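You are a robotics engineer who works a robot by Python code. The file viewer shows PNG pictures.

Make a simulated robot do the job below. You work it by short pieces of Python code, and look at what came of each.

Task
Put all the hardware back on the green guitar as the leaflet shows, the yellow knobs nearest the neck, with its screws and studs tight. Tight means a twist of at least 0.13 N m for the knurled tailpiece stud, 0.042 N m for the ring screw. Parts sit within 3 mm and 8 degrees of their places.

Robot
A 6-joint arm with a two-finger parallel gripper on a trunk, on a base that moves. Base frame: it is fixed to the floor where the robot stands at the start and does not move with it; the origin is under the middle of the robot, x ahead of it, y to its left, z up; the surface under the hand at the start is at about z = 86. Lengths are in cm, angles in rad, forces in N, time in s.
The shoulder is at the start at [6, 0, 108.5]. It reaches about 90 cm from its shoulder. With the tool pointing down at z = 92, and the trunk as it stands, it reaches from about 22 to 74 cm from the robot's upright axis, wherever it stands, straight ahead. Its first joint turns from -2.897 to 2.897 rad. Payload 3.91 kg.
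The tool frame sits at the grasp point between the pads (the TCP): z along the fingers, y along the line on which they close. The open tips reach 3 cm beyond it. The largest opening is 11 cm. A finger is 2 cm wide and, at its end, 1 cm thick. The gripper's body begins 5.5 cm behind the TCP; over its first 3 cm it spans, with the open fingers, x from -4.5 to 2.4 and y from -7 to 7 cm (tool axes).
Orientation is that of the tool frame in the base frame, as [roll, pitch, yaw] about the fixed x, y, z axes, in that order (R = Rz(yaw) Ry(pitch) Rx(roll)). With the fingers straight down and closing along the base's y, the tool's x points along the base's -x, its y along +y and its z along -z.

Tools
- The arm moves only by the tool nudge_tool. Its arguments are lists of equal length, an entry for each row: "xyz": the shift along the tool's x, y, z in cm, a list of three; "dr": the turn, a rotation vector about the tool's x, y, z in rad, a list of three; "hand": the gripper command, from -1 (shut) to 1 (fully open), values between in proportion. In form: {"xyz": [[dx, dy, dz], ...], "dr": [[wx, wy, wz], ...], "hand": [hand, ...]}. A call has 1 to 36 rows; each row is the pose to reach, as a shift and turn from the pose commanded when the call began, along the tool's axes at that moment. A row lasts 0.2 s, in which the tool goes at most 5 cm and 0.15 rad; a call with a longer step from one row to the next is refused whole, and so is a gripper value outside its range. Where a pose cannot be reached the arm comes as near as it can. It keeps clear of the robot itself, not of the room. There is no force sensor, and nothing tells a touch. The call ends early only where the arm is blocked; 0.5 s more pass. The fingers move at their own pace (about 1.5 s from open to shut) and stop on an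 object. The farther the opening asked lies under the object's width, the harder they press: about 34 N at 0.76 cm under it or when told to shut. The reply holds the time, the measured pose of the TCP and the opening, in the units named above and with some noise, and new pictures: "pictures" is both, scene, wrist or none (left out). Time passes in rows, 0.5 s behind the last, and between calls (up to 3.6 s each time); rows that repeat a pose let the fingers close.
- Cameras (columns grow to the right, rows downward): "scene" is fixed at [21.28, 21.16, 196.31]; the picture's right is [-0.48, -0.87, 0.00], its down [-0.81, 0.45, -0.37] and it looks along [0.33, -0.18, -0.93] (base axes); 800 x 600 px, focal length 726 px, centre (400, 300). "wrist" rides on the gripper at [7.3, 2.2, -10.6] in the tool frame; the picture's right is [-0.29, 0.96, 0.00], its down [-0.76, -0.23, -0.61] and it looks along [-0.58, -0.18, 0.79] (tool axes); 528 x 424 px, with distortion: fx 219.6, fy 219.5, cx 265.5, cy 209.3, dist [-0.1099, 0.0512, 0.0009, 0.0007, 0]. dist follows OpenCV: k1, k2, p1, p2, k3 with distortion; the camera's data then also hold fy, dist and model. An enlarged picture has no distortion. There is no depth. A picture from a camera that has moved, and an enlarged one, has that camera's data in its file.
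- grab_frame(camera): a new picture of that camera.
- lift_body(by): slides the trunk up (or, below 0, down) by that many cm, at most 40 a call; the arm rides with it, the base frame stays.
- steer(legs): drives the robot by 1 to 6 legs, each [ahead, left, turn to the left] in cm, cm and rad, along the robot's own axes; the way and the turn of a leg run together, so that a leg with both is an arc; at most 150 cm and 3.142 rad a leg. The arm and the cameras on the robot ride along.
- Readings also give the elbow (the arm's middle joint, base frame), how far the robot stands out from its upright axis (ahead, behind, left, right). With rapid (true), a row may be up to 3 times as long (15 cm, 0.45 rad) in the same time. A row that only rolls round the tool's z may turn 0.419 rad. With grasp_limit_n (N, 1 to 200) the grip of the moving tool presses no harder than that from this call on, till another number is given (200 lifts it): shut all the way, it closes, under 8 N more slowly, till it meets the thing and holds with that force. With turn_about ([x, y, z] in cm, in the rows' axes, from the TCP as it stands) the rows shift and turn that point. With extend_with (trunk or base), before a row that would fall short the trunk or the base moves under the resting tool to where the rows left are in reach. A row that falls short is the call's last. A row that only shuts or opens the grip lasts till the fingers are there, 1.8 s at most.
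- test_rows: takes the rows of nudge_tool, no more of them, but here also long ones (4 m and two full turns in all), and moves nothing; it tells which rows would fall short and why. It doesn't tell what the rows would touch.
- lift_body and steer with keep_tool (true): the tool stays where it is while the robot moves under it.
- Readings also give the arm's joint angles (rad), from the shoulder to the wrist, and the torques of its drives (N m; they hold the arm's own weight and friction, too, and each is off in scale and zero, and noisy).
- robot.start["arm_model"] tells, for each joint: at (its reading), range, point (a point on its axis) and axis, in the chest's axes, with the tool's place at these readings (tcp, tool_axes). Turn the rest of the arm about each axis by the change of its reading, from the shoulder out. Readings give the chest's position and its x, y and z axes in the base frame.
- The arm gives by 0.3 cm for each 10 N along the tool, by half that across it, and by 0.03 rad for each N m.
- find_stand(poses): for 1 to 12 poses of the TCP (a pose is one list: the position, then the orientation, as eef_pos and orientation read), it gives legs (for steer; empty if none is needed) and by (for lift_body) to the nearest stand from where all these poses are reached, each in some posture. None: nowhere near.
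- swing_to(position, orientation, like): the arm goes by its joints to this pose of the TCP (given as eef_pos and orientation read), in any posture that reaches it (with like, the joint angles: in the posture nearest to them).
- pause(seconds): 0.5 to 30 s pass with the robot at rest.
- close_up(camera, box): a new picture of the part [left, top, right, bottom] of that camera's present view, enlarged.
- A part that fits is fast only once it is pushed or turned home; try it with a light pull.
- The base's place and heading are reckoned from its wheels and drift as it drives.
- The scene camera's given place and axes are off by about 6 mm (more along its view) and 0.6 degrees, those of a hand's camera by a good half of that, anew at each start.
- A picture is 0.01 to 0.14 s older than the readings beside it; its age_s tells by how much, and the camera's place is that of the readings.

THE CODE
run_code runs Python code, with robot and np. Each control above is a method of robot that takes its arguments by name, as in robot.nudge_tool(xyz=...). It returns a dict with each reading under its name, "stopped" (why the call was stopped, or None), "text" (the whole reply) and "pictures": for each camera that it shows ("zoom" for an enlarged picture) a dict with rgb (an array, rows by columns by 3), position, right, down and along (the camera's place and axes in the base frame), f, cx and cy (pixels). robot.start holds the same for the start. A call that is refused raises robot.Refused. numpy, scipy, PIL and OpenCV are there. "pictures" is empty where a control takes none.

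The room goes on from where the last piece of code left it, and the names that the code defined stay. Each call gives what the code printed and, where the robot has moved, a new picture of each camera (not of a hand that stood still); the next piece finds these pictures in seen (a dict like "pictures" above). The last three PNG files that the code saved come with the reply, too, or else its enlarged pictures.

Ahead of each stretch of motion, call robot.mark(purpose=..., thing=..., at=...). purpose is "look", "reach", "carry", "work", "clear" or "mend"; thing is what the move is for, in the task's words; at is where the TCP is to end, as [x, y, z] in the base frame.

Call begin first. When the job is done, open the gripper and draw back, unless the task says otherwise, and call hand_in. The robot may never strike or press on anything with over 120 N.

Request:
begin()

```text
The code runs in /workdir/runs/start0.
t: 0.0
eef_pos: [25.53, -34.71, 112.86]
orientation: [3.14, 0.0, 3.141]
grip_width: 11.0
joint angles: [1.056, 0.298, 0.0, 1.511, 0.0, 1.332, -1.054]
joint torques: [0.06, -12.09, -0.53, -7.04, -0.03, 0.05, 0.0]
elbow: [9.73, -6.49, 144.08]
trunk travel left (down, up): [-52.5, 6.5]
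robot x, y, heading: [-0.3, -0.15, -0.002]
stands out: [30.9, 29.6, 29.6, 41.6]
chest position: [0.07, -0.05, 108.48]
chest axes: [[1.0, 0.0, -0.0001], [0.0, 1.0, 0.0002], [0.0001, -0.0002, 1.0]]
at 0 s; pictures: scene, wrist
```

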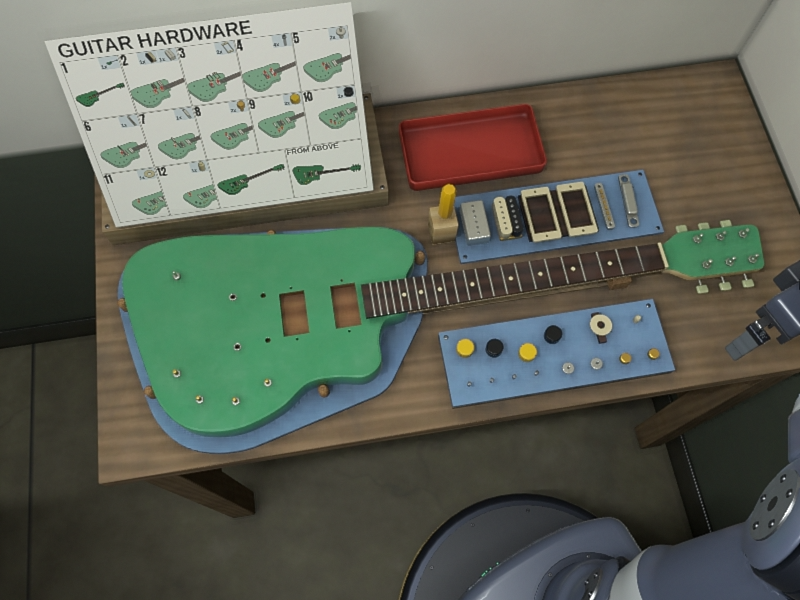

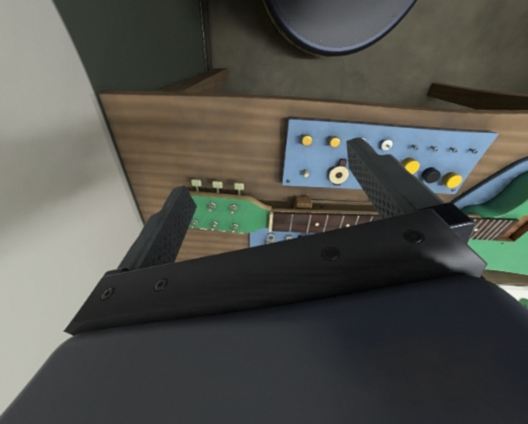

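```python
from PIL import Image
print(robot.start.keys())
for k,v in robot.start.items():
    if k not in('pictures','text'): print(k,v)
for k,v in robot.start['pictures'].items():
    print(k,{a:b for a,b in v.items() if a!='rgb'})
def zoom(cam,box,name):
    r=robot.close_up(camera=cam,box=box)
    p=r['pictures']['zoom']
    Image.fromarray(p['rgb']).save(name+'.png')
    return p
z1=zoom('scene',[40,0,220,135],'a1')
z2=zoom('scene',[200,0,380,135],'a2')
z3=zoom('scene',[40,0,400,240],'a3')
print({a:b for a,b in z1.items() if a!='rgb'},z1['rgb'].shape)
```

```text
dict_keys(['stopped', 'text', 't', 'eef_pos', 'orientation', 'grip_width', 'joint angles', 'joint torques', 'elbow', 'trunk travel left (down, up)', 'robot x, y, heading', 'stands out', 'chest position', 'chest axes', 'pictures', 'arm_model'])
stopped None
t 0.0
eef_pos [25.53, -34.71, 112.86]
orientation [3.14, 0.0, 3.141]
grip_width 11.0
joint angles [1.056, 0.298, 0.0, 1.511, 0.0, 1.332, -1.054]
joint torques [0.06, -12.09, -0.53, -7.04, -0.03, 0.05, 0.0]
elbow [9.73, -6.49, 144.08]
trunk travel left (down, up) [-52.5, 6.5]
robot x, y, heading [-0.3, -0.15, -0.002]
stands out [30.9, 29.6, 29.6, 41.6]
chest position [0.07, -0.05, 108.48]
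chest axes [[1.0, 0.0, -0.0001], [0.0, 1.0, 0.0002], [0.0001, -0.0002, 1.0]]
arm_model {'at': [1.05523, 0.29775, 0.0, 1.51163, -0.00017, 1.33204, -1.05505], 'range': [[-2.86234, 2.86234], [-1.46608, 2.05949], [0.0, 0.0], [0.03491, 2.6529], [-2.86234, 2.86234], [-2.00713, 2.00713], [-3.00197, 3.00197]], 'point': [[5.99, 0.02, -16.55], [5.99, 0.03, 0.02], [7.57, -2.76, 10.46], [9.84, -6.76, 35.7], [14.64, -15.24, 30.24], [25.59, -34.55, 24.85], [25.59, -34.55, 17.85]], 'axis': [[0.0001, -0.0002, -1.0], [0.87, 0.4931, 0.0], [0.0, 0.0, 0.0], [0.87, 0.4931, 0.0], [0.4791, -0.8454, -0.2362], [0.87, 0.4931, -0.0002], [0.0, -0.0003, -1.0]], 'slides': [False, False, False, False, False, False, False], 'tcp': [25.59, -34.56, 4.35], 'tool_axes': [[-1.0, 0.0001, 0.0], [0.0001, 1.0, -0.0003], [0.0, -0.0003, -1.0]]}
scene {'position': array([ 21.28,  21.16, 196.31]), 'right': array([-0.4847, -0.8747,  0.    ]), 'down': array([-0.8115,  0.4497, -0.3731]), 'along': array([ 0.3263, -0.1808, -0.9278]), 'f': 726.1, 'cx': 400.0, 'cy': 300.0, 'age_s': 0.108}
wrist {'position': array([ 18.39, -32.33, 123.31]), 'right': array([ 2.899e-01,  9.570e-01, -6.000e-04]), 'down': array([ 0.7611, -0.2301,  0.6065]), 'along': array([ 0.5803, -0.1764, -0.7951]), 'f': 219.6, 'cx': 265.5, 'cy': 209.3, 'fy': 219.5, 'dist': array([-0.1099,  0.0512,  0.0009,  0.0007,  0.    ]), 'model': 'radial', 'age_s': 0.112}
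{'position': array([ 21.28,  21.16, 196.31]), 'right': array([-0.4847, -0.8747,  0.    ]), 'down': array([-0.8115,  0.4497, -0.3731]), 'along': array([ 0.3263, -0.1808, -0.9278]), 'f': 3227.1, 'cx': 1600.0, 'cy': 1333.3, 'age_s': 0.108} (600, 800, 3)
at 0 s; pictures: a1.png, a2.png, a3.png
```

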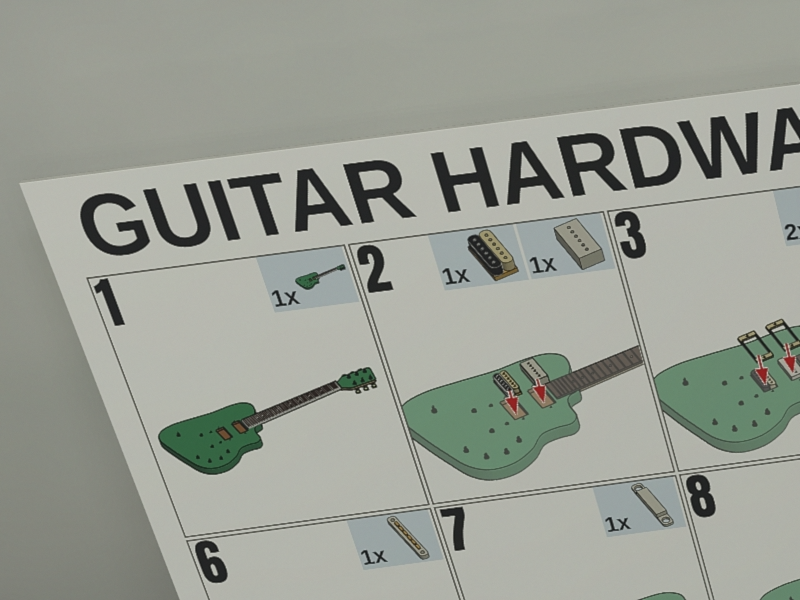

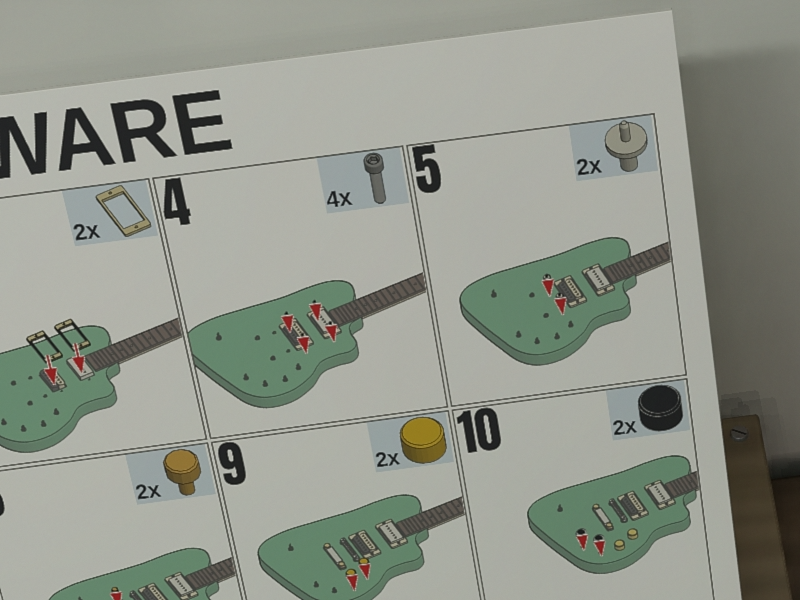

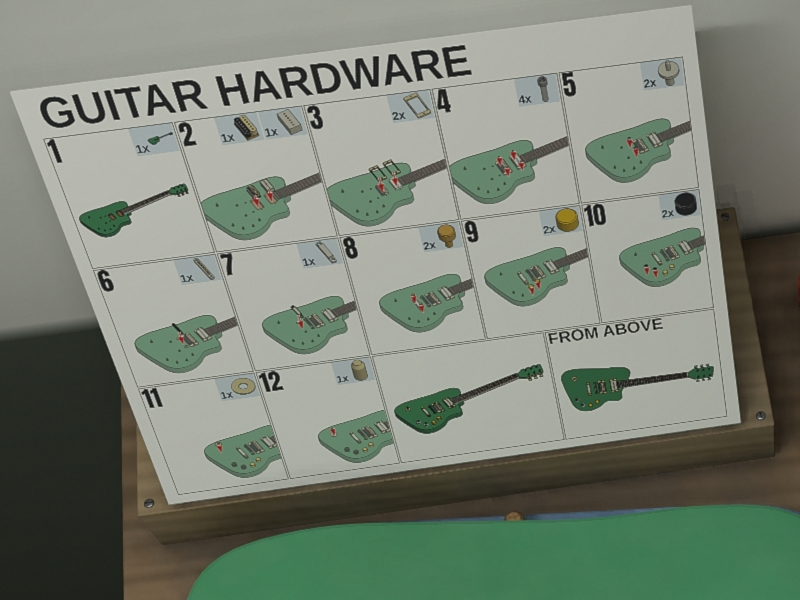

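```python
z=zoom('scene',[120,45,200,105],'a1')
z=zoom('scene',[185,40,285,115],'a2')
z=zoom('scene',[280,135,372,204],'a3')
```

```text
at 0 s; pictures: a1.png, a2.png, a3.png
```

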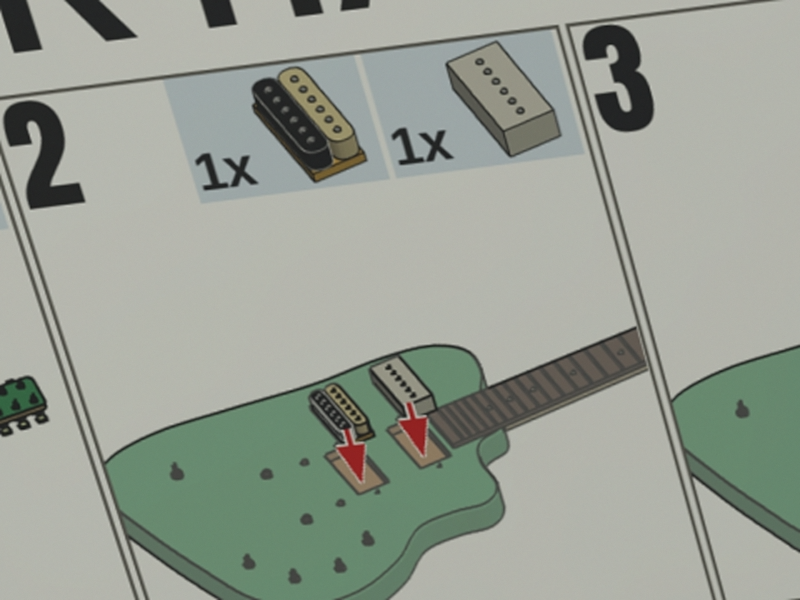

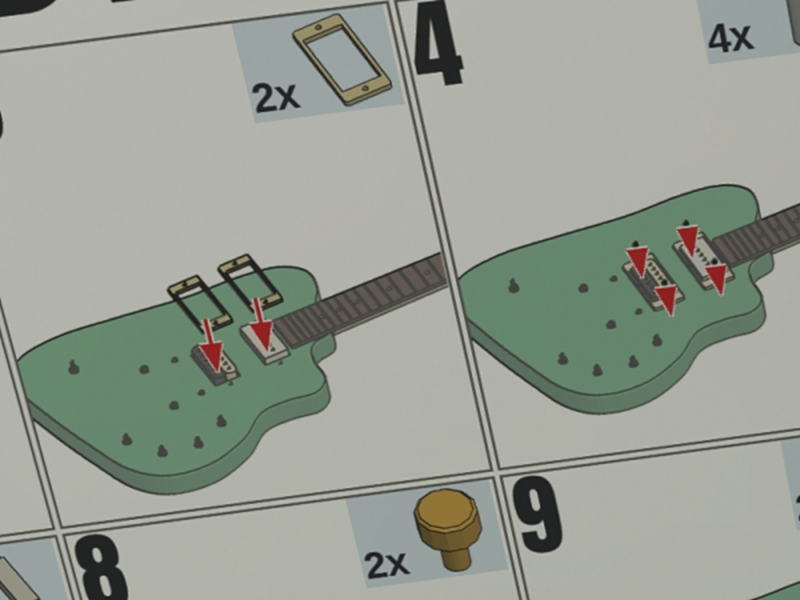

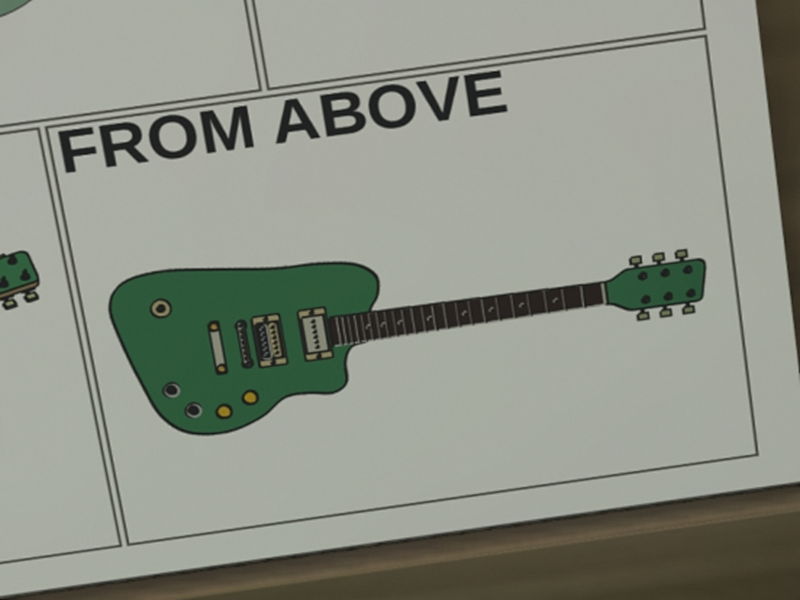

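```python
z=zoom('scene',[85,105,205,195],'a1')
z=zoom('scene',[200,80,360,200],'a2')
z=zoom('scene',[110,150,290,225],'a3')
```

```text
at 0 s; pictures: a1.png, a2.png, a3.png
```

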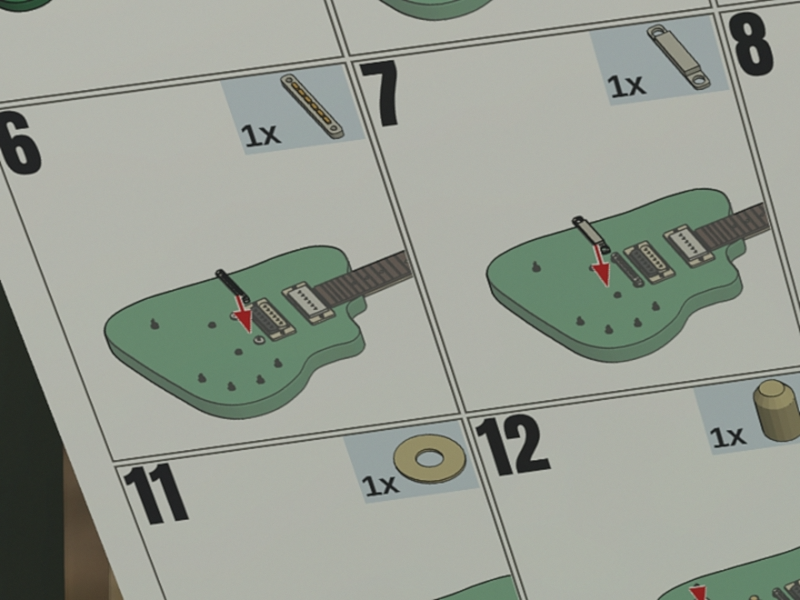

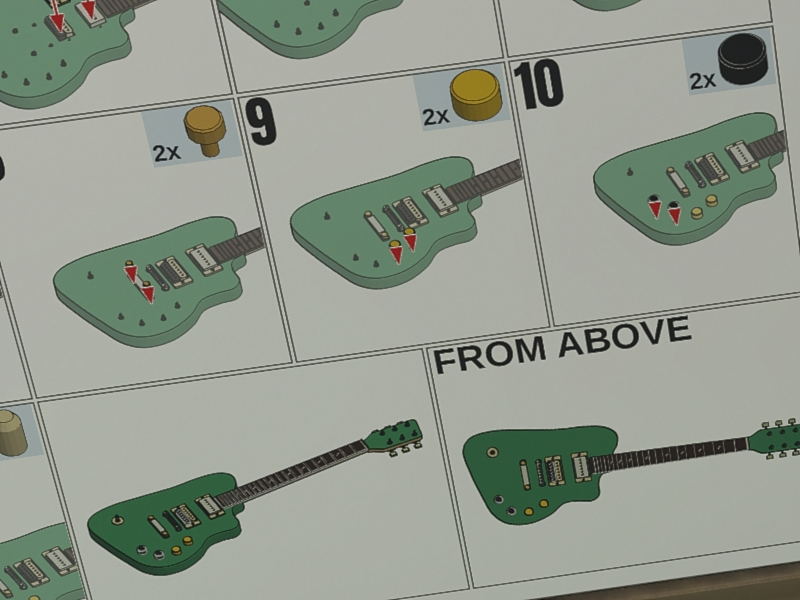

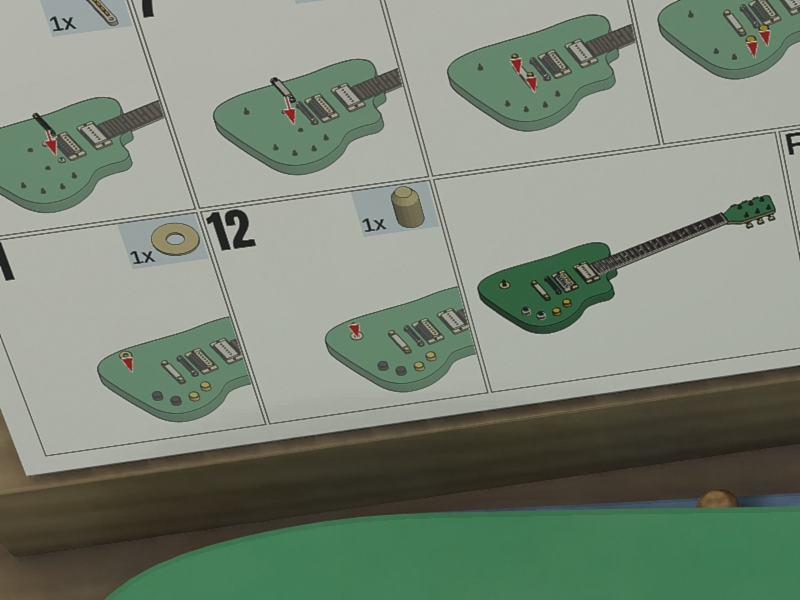

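```python
z=zoom('scene',[420,160,560,265],'a1')
z=zoom('scene',[535,160,675,265],'a2')
z=zoom('scene',[150,245,390,425],'a3')
```

```text
at 0 s; pictures: a1.png, a2.png, a3.png
```

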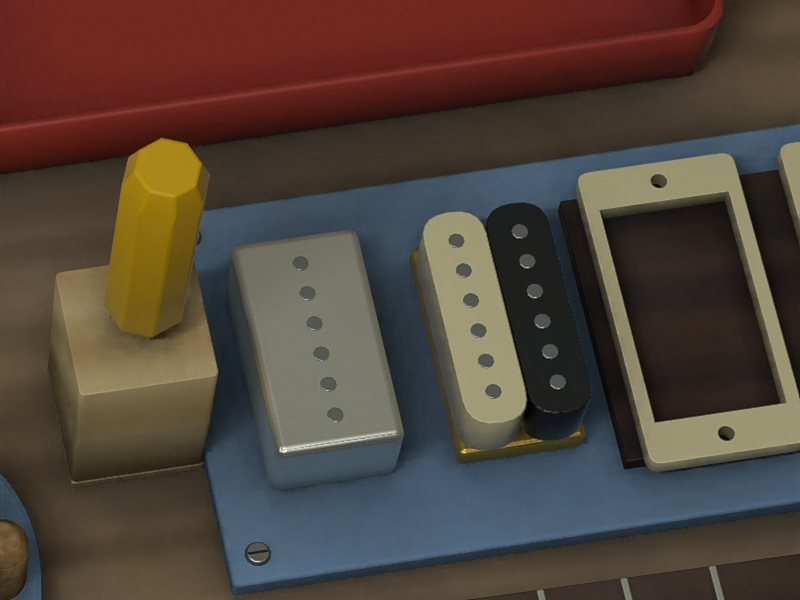

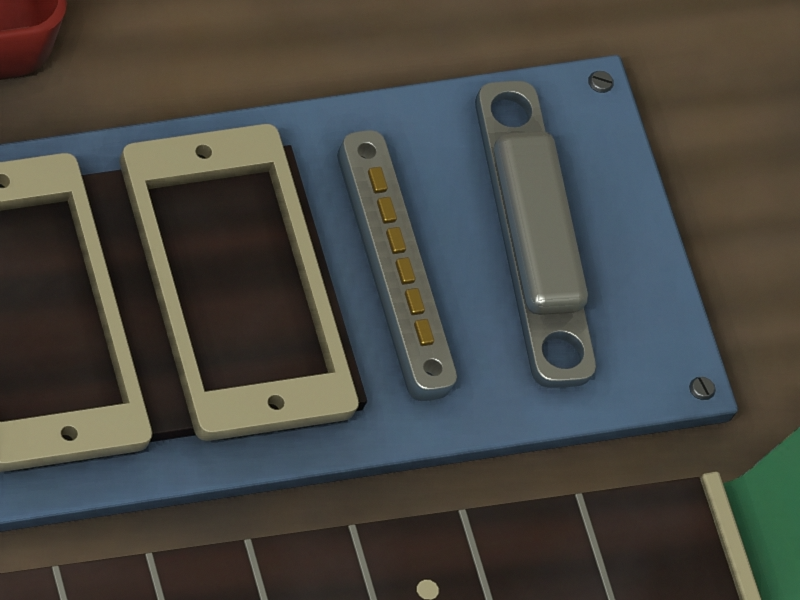

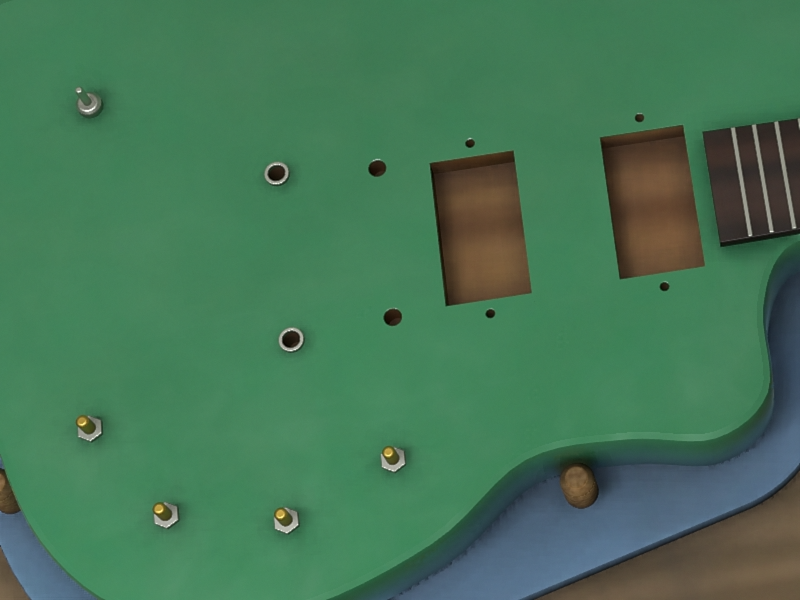

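```python
z=zoom('scene',[440,310,573,410],'a1')
z=zoom('scene',[548,295,681,395],'a2')
z=zoom('scene',[220,260,380,380],'a3')
```

```text
at 0 s; pictures: a1.png, a2.png, a3.png
```

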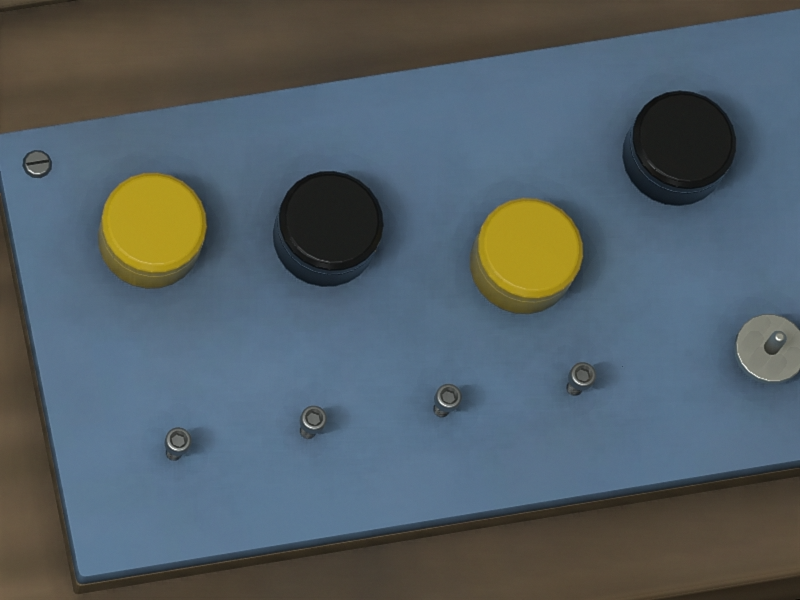

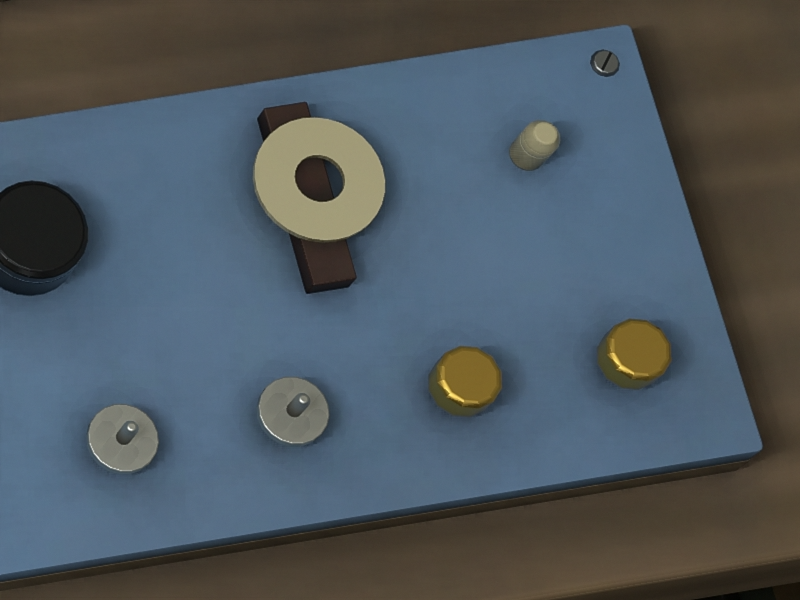

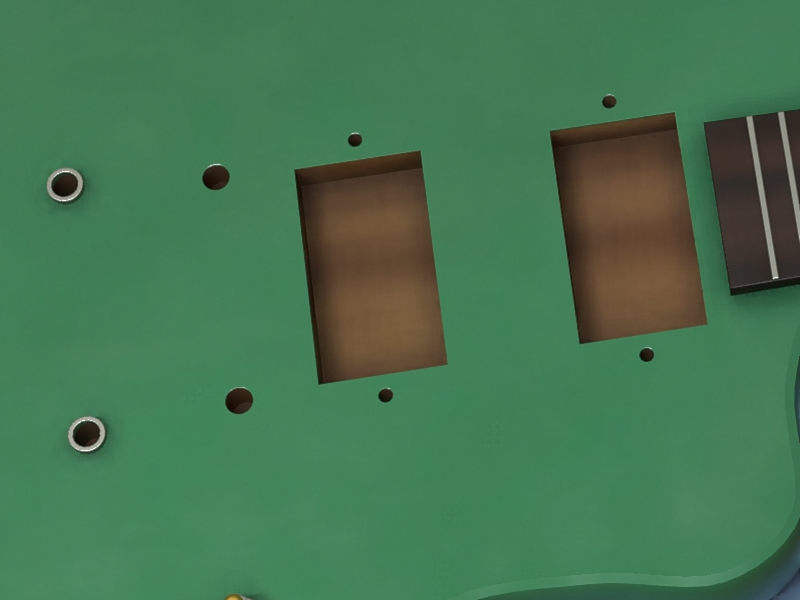

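```python
import cv2, pickle, time
from scipy.spatial.transform import Rotation as Ro
w1=zoom('wrist',[275,105,385,195],'a1')
w2=zoom('wrist',[385,115,505,210],'a2')
w3=zoom('scene',[400,450,800,600],'a3')
for w in (w1,w2,w3): print({a:b for a,b in w.items() if a!='rgb'},w['rgb'].shape)
def ray(p,uv):
    u,v=uv
    if 'dist' in p and p.get('dist') is not None and np.any(p['dist']):
        K=np.array([[p['f'],0,p['cx']],[0,p['fy'],p['cy']],[0,0,1]])
        x,y=cv2.undistortPoints(np.array([[[u,v]]],float),K,np.array(p['dist']))[0,0]
    else:
        x=(u-p['cx'])/p['f']; y=(v-p['cy'])/p.get('fy',p['f'])
    d=p['along']+x*p['right']+y*p['down']
    return np.array(p['position'],float),d/np.linalg.norm(d)
def atz(p,uv,z):
    o,d=ray(p,uv); return o+d*(z-o[2])/d[2]
S0=robot.start['pictures']['scene']
for n,uv,z in [('switch',(176,276),91),('cavB',(293,313),91),('cavN',(345,305),91),('knob1',(176,373),91),('knob4',(267,383),91),('chrome',(475,220),89),('tail',(629,200),88),('stud',(654,354),88),('screw',(470,384),88),('drv',(446,210),93),('tfl',(98,483),86),('tfr',(800,372),86),('tbr',(738,57),86)]:
    print(n,atz(S0,uv,z).round(1))
```

```text
{'position': array([ 18.39, -32.33, 123.31]), 'right': array([ 2.899e-01,  9.570e-01, -6.000e-04]), 'down': array([ 0.7611, -0.2301,  0.6065]), 'along': array([ 0.5803, -0.1764, -0.7951]), 'f': 980.7, 'cx': -37.0, 'cy': 488.9, 'age_s': 0.112} (425, 528, 3)
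{'position': array([ 18.39, -32.33, 123.31]), 'right': array([ 2.899e-01,  9.570e-01, -6.000e-04]), 'down': array([ 0.7611, -0.2301,  0.6065]), 'along': array([ 0.5803, -0.1764, -0.7951]), 'f': 891.9, 'cx': -499.7, 'cy': 414.8, 'age_s': 0.112} (425, 528, 3)
{'position': array([ 21.28,  21.16, 196.31]), 'right': array([-0.4847, -0.8747,  0.    ]), 'down': array([-0.8115,  0.4497, -0.3731]), 'along': array([ 0.3263, -0.1808, -0.9278]), 'f': 1452.2, 'cx': 0.0, 'cy': 0.0, 'age_s': 0.108} (600, 800, 3)
switch [79.1 29.7 91. ]
cavB [64.5 16.2 91. ]
cavN [61.7  8.5 91. ]
knob1 [64.3 35.8 91. ]
knob4 [56.3 24.5 91. ]
chrome [ 65.5 -17.7  89. ]
tail [ 56.5 -42.9  88. ]
stud [ 32.2 -30.2  88. ]
screw [42.  -2.6 88. ]
drv [ 67.7 -13.1  93. ]
tfl [56.2 53.2 86. ]
tfr [ 18.9 -49.5  86. ]
tbr [ 72.4 -80.3  86. ]
at 0 s; pictures: a1.png, a2.png, a3.png
```

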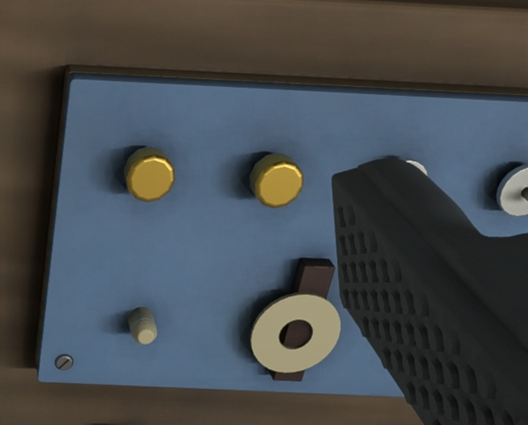

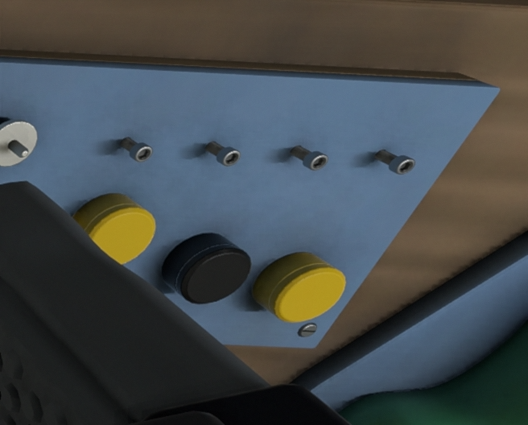

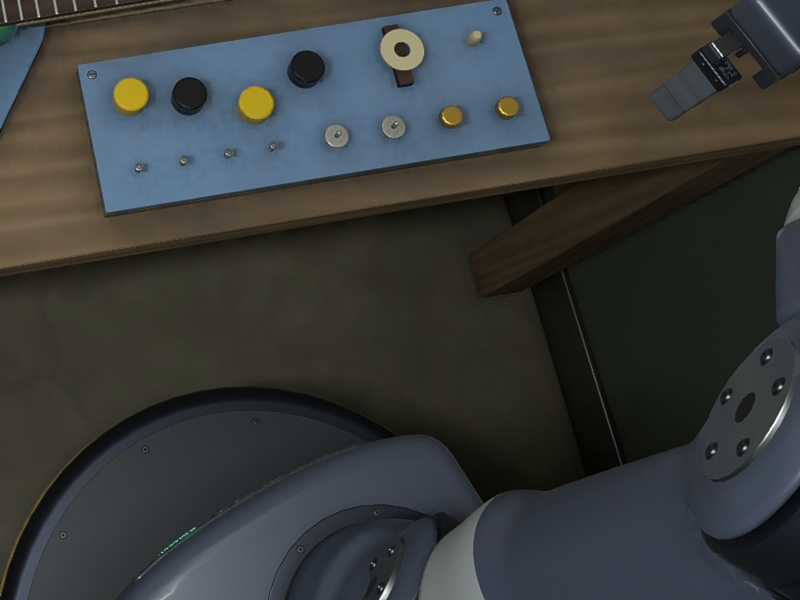

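```python
for i in range(5):
    r=robot.grab_frame(camera='wrist')
    p=r['pictures']['wrist']
    print({k:v for k,v in r.items() if k not in('pictures','text')}, p['position'],p['along'])
print(r['text'])
def mosaic(box,scale=6):
    l,t,rr,b=box
    W=int((rr-l)*scale);H=int((b-t)*scale)
    out=np.zeros((H,W,3),np.uint8)
    f=726.1*scale; cx=(400-l)*scale; cy=(300-t)*scale
    tw=132;th=99
    for y in range(t,b,th-3):
        for x in range(l,rr,tw-4):
            x0=min(x,800-tw);y0=min(y,600-th)
            p=robot.close_up(camera='scene',box=[x0,y0,x0+tw,y0+th])['pictures']['zoom']
            s=f/p['f']
            M=np.array([[s,0,cx-s*p['cx']+0.5*(s-1)],[0,s,cy-s*p['cy']+0.5*(s-1)]])
            im=cv2.warpAffine(p['rgb'],M,(W,H),flags=cv2.INTER_CUBIC)
            m=cv2.warpAffine(np.full(p['rgb'].shape[:2],255,np.uint8),M,(W,H),flags=cv2.INTER_LINEAR)
            m=cv2.erode(m,np.ones((5,5),np.uint8))==255
            out[m]=im[m]
    q=dict(p);q.update(rgb=out,f=f,cx=cx,cy=cy)
    return q
t0=time.time()
M0=mosaic([100,160,700,440])
print(time.time()-t0,M0['rgb'].shape)
pickle.dump(M0,open('M0.pkl','wb'))
Image.fromarray(M0['rgb']).resize((1800,840),Image.LANCZOS).save('a1.png')
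```

```text
{'stopped': None, 'taken': ''} [ 18.39 -32.33 123.31] [ 0.5803 -0.1764 -0.7951]
{'stopped': None, 'taken': ''} [ 18.39 -32.33 123.31] [ 0.5803 -0.1764 -0.7951]
{'stopped': None, 'taken': ''} [ 18.39 -32.33 123.31] [ 0.5803 -0.1764 -0.7951]
{'stopped': None, 'taken': ''} [ 18.39 -32.33 123.31] [ 0.5803 -0.1764 -0.7951]
{'stopped': None, 'taken': ''} [ 18.39 -32.33 123.31] [ 0.5803 -0.1764 -0.7951]
taken
20.337122440338135 (1680, 3600, 3)
at 0 s; pictures: a1.png
```

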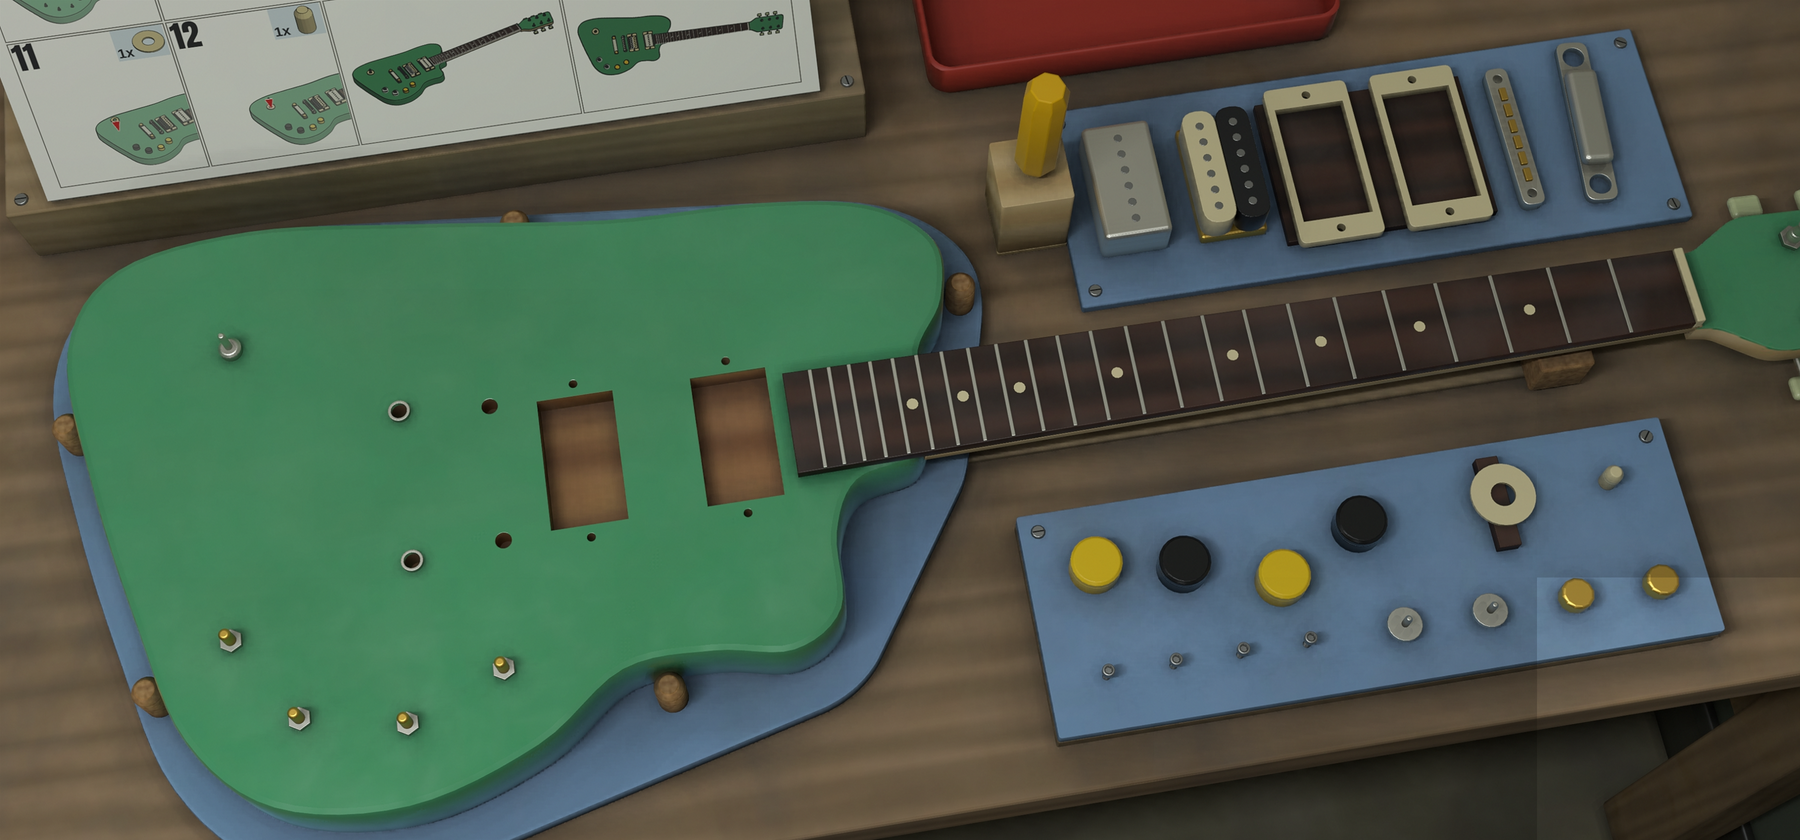

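```python
from PIL import ImageDraw
def proj(p,X):
    X=np.asarray(X,float); d=X-p['position']
    x=d@p['right']/(d@p['along']); y=d@p['down']/(d@p['along'])
    if p.get('dist') is not None:
        k1,k2,p1,p2,k3=p['dist']; r2=x*x+y*y; g=1+k1*r2+k2*r2*r2+k3*r2**3
        x,y=x*g+2*p1*x*y+p2*(r2+2*x*x), y*g+p1*(r2+2*y*y)+2*p2*x*y
    return np.stack([p['cx']+p['f']*x,p['cy']+p.get('fy',p['f'])*y],-1)
def tri(rays):
    A=np.zeros((3,3));b=np.zeros(3)
    for o,d in rays:
        P=np.eye(3)-np.outer(d,d);A+=P;b+=P@o
    X=np.linalg.solve(A,b)
    return X,[round(float(np.linalg.norm(np.cross(X-o,d))),3) for o,d in rays]
def m(u,v): return (2*u,2*v)
for n,a,w,b in [('stud2',m(1663,580),w1,(150,178)),('stud1',m(1578,594),w1,(277,182)),('matscrewR',m(1646,436),w1,(64,362)),('washer',m(1503,494),w1,(296,333)),('tip',m(1615,473),w1,(146,337)),
  ('screw1',m(1109,670),w2,(406,166)),('screw4',m(1311,637),w2,(144,153)),('knobY',m(1097,561),w2,(310,294)),('matscrewL',m(1038,532),w2,(308,329)),('matcornerL',m(1057,739),w2,(499,88)),('matcornerR',m(1724,629),w1,(71,79))]:
    print(n,*tri([ray(M0,a),ray(w,b)]))
a=atz(M0,m(912,404),92);b=atz(M0,m(1529,310),92)
print(a,b,np.degrees(np.arctan2(*(a-b)[[1,0]])))
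for n,(p,q),z in [('near mat',(m(1038,532),m(1646,436)),87.5),('far mat',(m(1095,290),m(1673,203)),86.5)]:
    a=atz(M0,p,z);b=atz(M0,q,z);print(n,a,b,np.degrees(np.arctan2(*(a-b)[[1,0]])))
```

```text
stud2 [ 32.05219211 -29.65067162  89.32281256] [0.095, 0.095]
stud1 [ 33.53602026 -25.39596452  89.27584106] [0.121, 0.121]
matscrewR [ 39.19289499 -34.33202537  87.92666483] [0.087, 0.087]
washer [ 39.95557704 -25.26486691  89.01815779] [0.118, 0.118]
tip [ 38.06427106 -30.91134776  89.49830518] [0.035, 0.035]
screw1 [41.71255911 -2.23813859 89.51083509] [0.114, 0.114]
screw4 [ 38.21900041 -12.11824972  89.43704532] [0.128, 0.128]
knobY [46.91790889 -4.62287603 89.66302325] [0.135, 0.135]
matscrewL [50.14310479 -3.0914371  88.22818021] [0.124, 0.124]
matcornerL [40.19022156  1.58764218 88.04434206] [0.108, 0.108]
matcornerR [ 28.48193331 -31.5293727   87.80621953] [0.14, 0.14]
[58.44472283 -0.14287517 92.        ] [ 47.36653789 -31.17923333  92.        ] 70.35637453407489
near mat [50.44997095 -3.32466078 87.5       ] [ 39.32784269 -34.62294774  87.5       ] 70.43687217886867
far mat [ 61.46011105 -13.51472144  86.5       ] [ 50.27124277 -44.92558814  86.5       ] 70.39358689771062
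at 0 s; pictures: none, as the robot has not moved
```

```python
TH=np.radians(70.4-90)
U=np.array([np.cos(TH),np.sin(TH),0]);V=np.array([-np.sin(TH),np.cos(TH),0]);Z=np.array([0,0,1.])
def B(u,v,z): return u*U+v*V+z*Z
def T(X): X=np.asarray(X);return np.array([X@U,X@V,X[2]])
def ortho(p,uc,vc,z,hw,hh,res,grid=1.0,name=None):
    # picture up = +u, picture left = +v
    W=int(2*hw/res);H=int(2*hh/res)
    vv=vc+hw-(np.arange(W)+.5)*res; uu=uc+hh-(np.arange(H)+.5)*res
    X=uu[:,None,None]*U+vv[None,:,None]*V+z*Z
    q=proj(p,X.reshape(-1,3)).reshape(H,W,2).astype(np.float32)-0.5
    im=cv2.remap(p['rgb'],q[...,0],q[...,1],cv2.INTER_CUBIC)
    if grid:
        im=Image.fromarray(im);d=ImageDraw.Draw(im,'RGBA')
        for v in np.arange(np.ceil((vc-hw)/grid)*grid,vc+hw,grid):
            x=(vc+hw-v)/res-.5;d.line([x,0,x,H],fill=(255,255,255,50));d.text((x+2,2),'%g'%round(v,2),fill=(255,255,0,255))
        for u in np.arange(np.ceil((uc-hh)/grid)*grid,uc+hh,grid):
            y=(uc+hh-u)/res-.5;d.line([0,y,W,y],fill=(255,255,255,50));d.text((2,y+2),'%g'%round(u,2),fill=(255,255,0,255))
        im=np.array(im)
    if name: Image.fromarray(im).save(name+'.png')
    return im
ortho(M0,66.5,-5,89,20,8,0.025,name='a1')
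f1=zoom('wrist',[140,170,230,242],'a2')
f2=zoom('wrist',[330,125,420,197],'a3')
def ori(psi): return [np.pi,0,float((np.pi+TH+psi+np.pi)%(2*np.pi)-np.pi)]
poses=[list(B(64.4,54.8,100))+ori(0),list(B(68,-21.3,98))+ori(0),list(B(40.4,11.9,91))+ori(0),list(B(66.5,10.3,112))+ori(0),list(B(48,55,95))+ori(0)]
r=robot.find_stand(poses=[[float(x) for x in p] for p in poses]);print(r['text'])
```

```text
legs: [[15.0, 7.5, 0.0]]
by: 0.0
at 0 s; pictures: scene, wrist, a1.png, a2.png, a3.png
```

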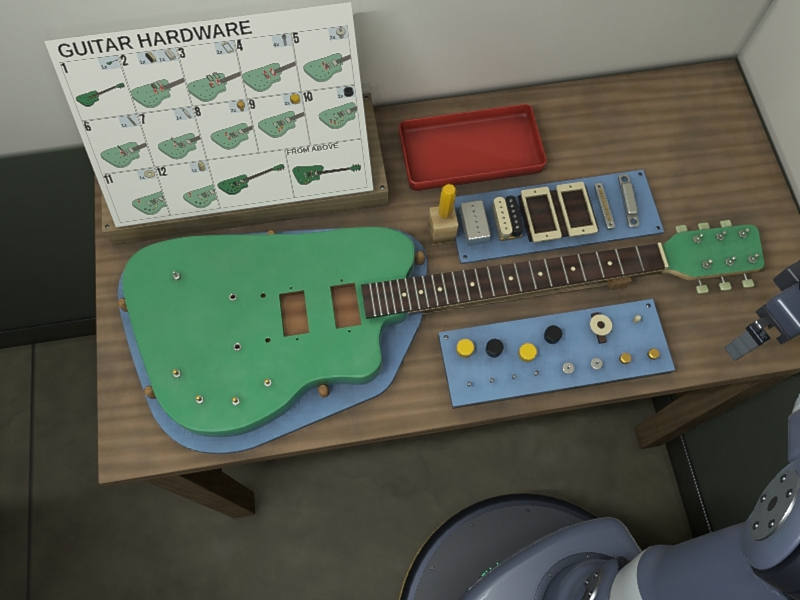

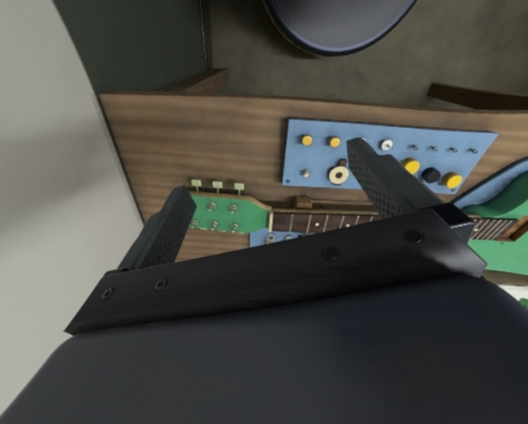

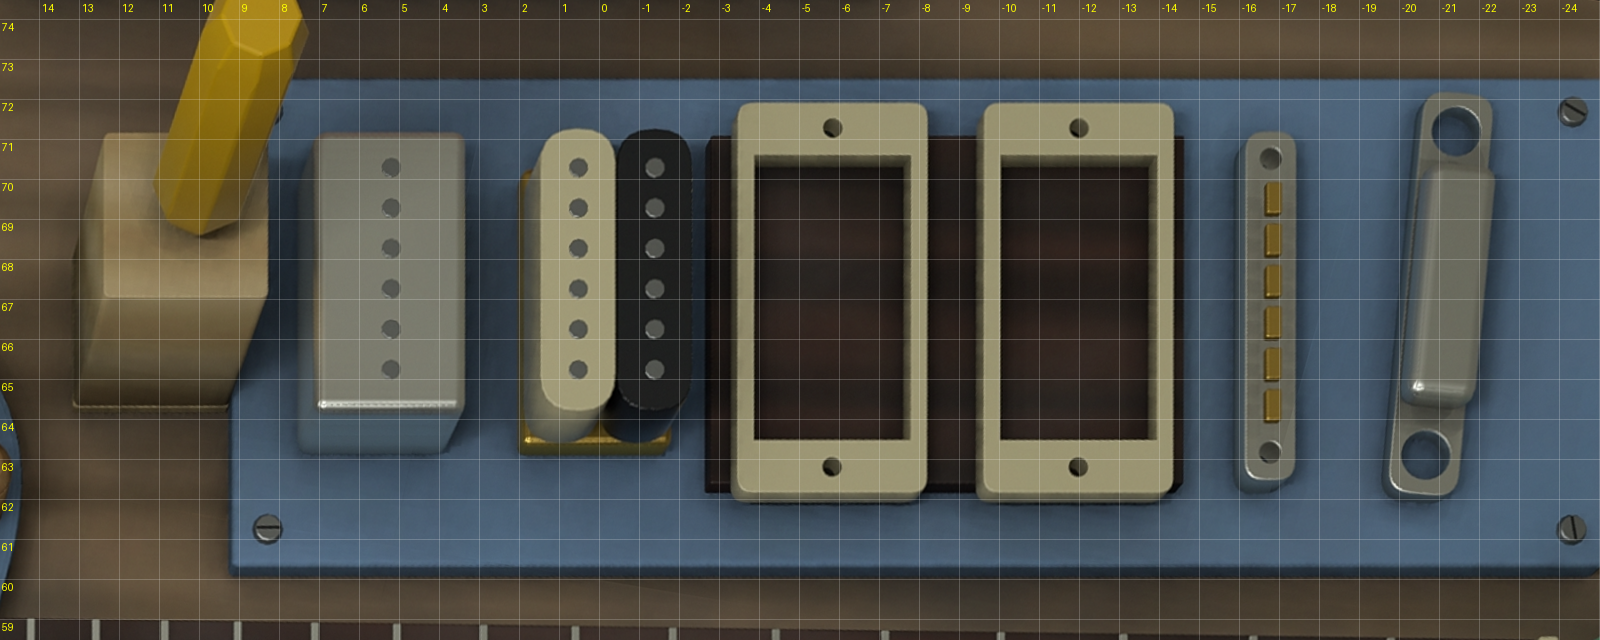

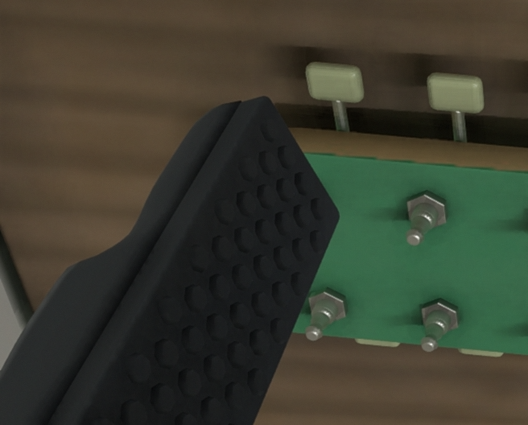

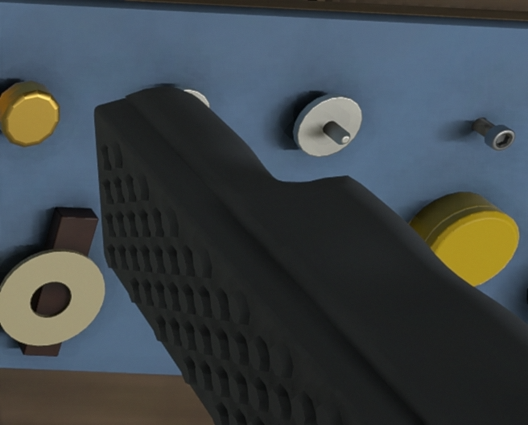

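```python
W0=robot.start['pictures']['wrist']
R0=np.array(robot.start['arm_model']['tool_axes']).T
print(R0)
P0=np.array(robot.start['arm_model']['tcp'])+np.array(robot.start['chest position'])
print('cam in tool',R0.T@(W0['position']-P0), R0.T@(W0['position']-np.array(robot.start['eef_pos'])))
RC=np.stack([W0['right'],W0['down'],W0['along']],1)
HE_R=R0.T@RC;print(HE_R.T)
HE_t=np.array([7.3,2.2,-10.6])
def toolray(p,uv):
    o,d=ray(p,uv); Rc=np.stack([p['right'],p['down'],p['along']],1)
    return HE_t.copy(),HE_R@(Rc.T@d)
for p,uv,y in [(f1,(268,97),-5.5),(f1,(339,216),-5.5),(f2,(96,108),5.5),(f2,(106,262),5.5)]:
    o,d=toolray(p,uv);print((o+d*(y-o[1])/d[1]).round(2),(o+d*(3-o[2])/d[2]).round(2))
z=zoom('scene',[667,265,800,365],'a1')
ortho(M0,43,-3,88,20,8,0.025,name='a2')
ortho(M0,53,42,91.5,19,14,0.025,name='a3')
```

```text
[[-1.e+00  1.e-04  0.e+00]
 [ 1.e-04  1.e+00 -3.e-04]
 [ 0.e+00 -3.e-04 -1.e+00]]
cam in tool [  7.270228   2.276129 -10.480684] [  7.140238   2.376151 -10.450714]
[[-2.8980430e-01  9.5702917e-01  3.1290000e-04]
 [-7.6112301e-01 -2.3020584e-01 -6.0643097e-01]
 [-5.8031764e-01 -1.7610344e-01  7.9515292e-01]]
[ 1.43 -5.5   2.44] [ 1.18 -5.83  3.  ]
[-0.44 -5.5   2.4 ] [-0.8  -5.86  3.  ]
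[1.6  5.5  2.02] [1.16 5.75 3.  ]
[-0.34  5.5   2.09] [-0.89  5.74  3.  ]
at 0 s; pictures: a1.png, a2.png, a3.png
```

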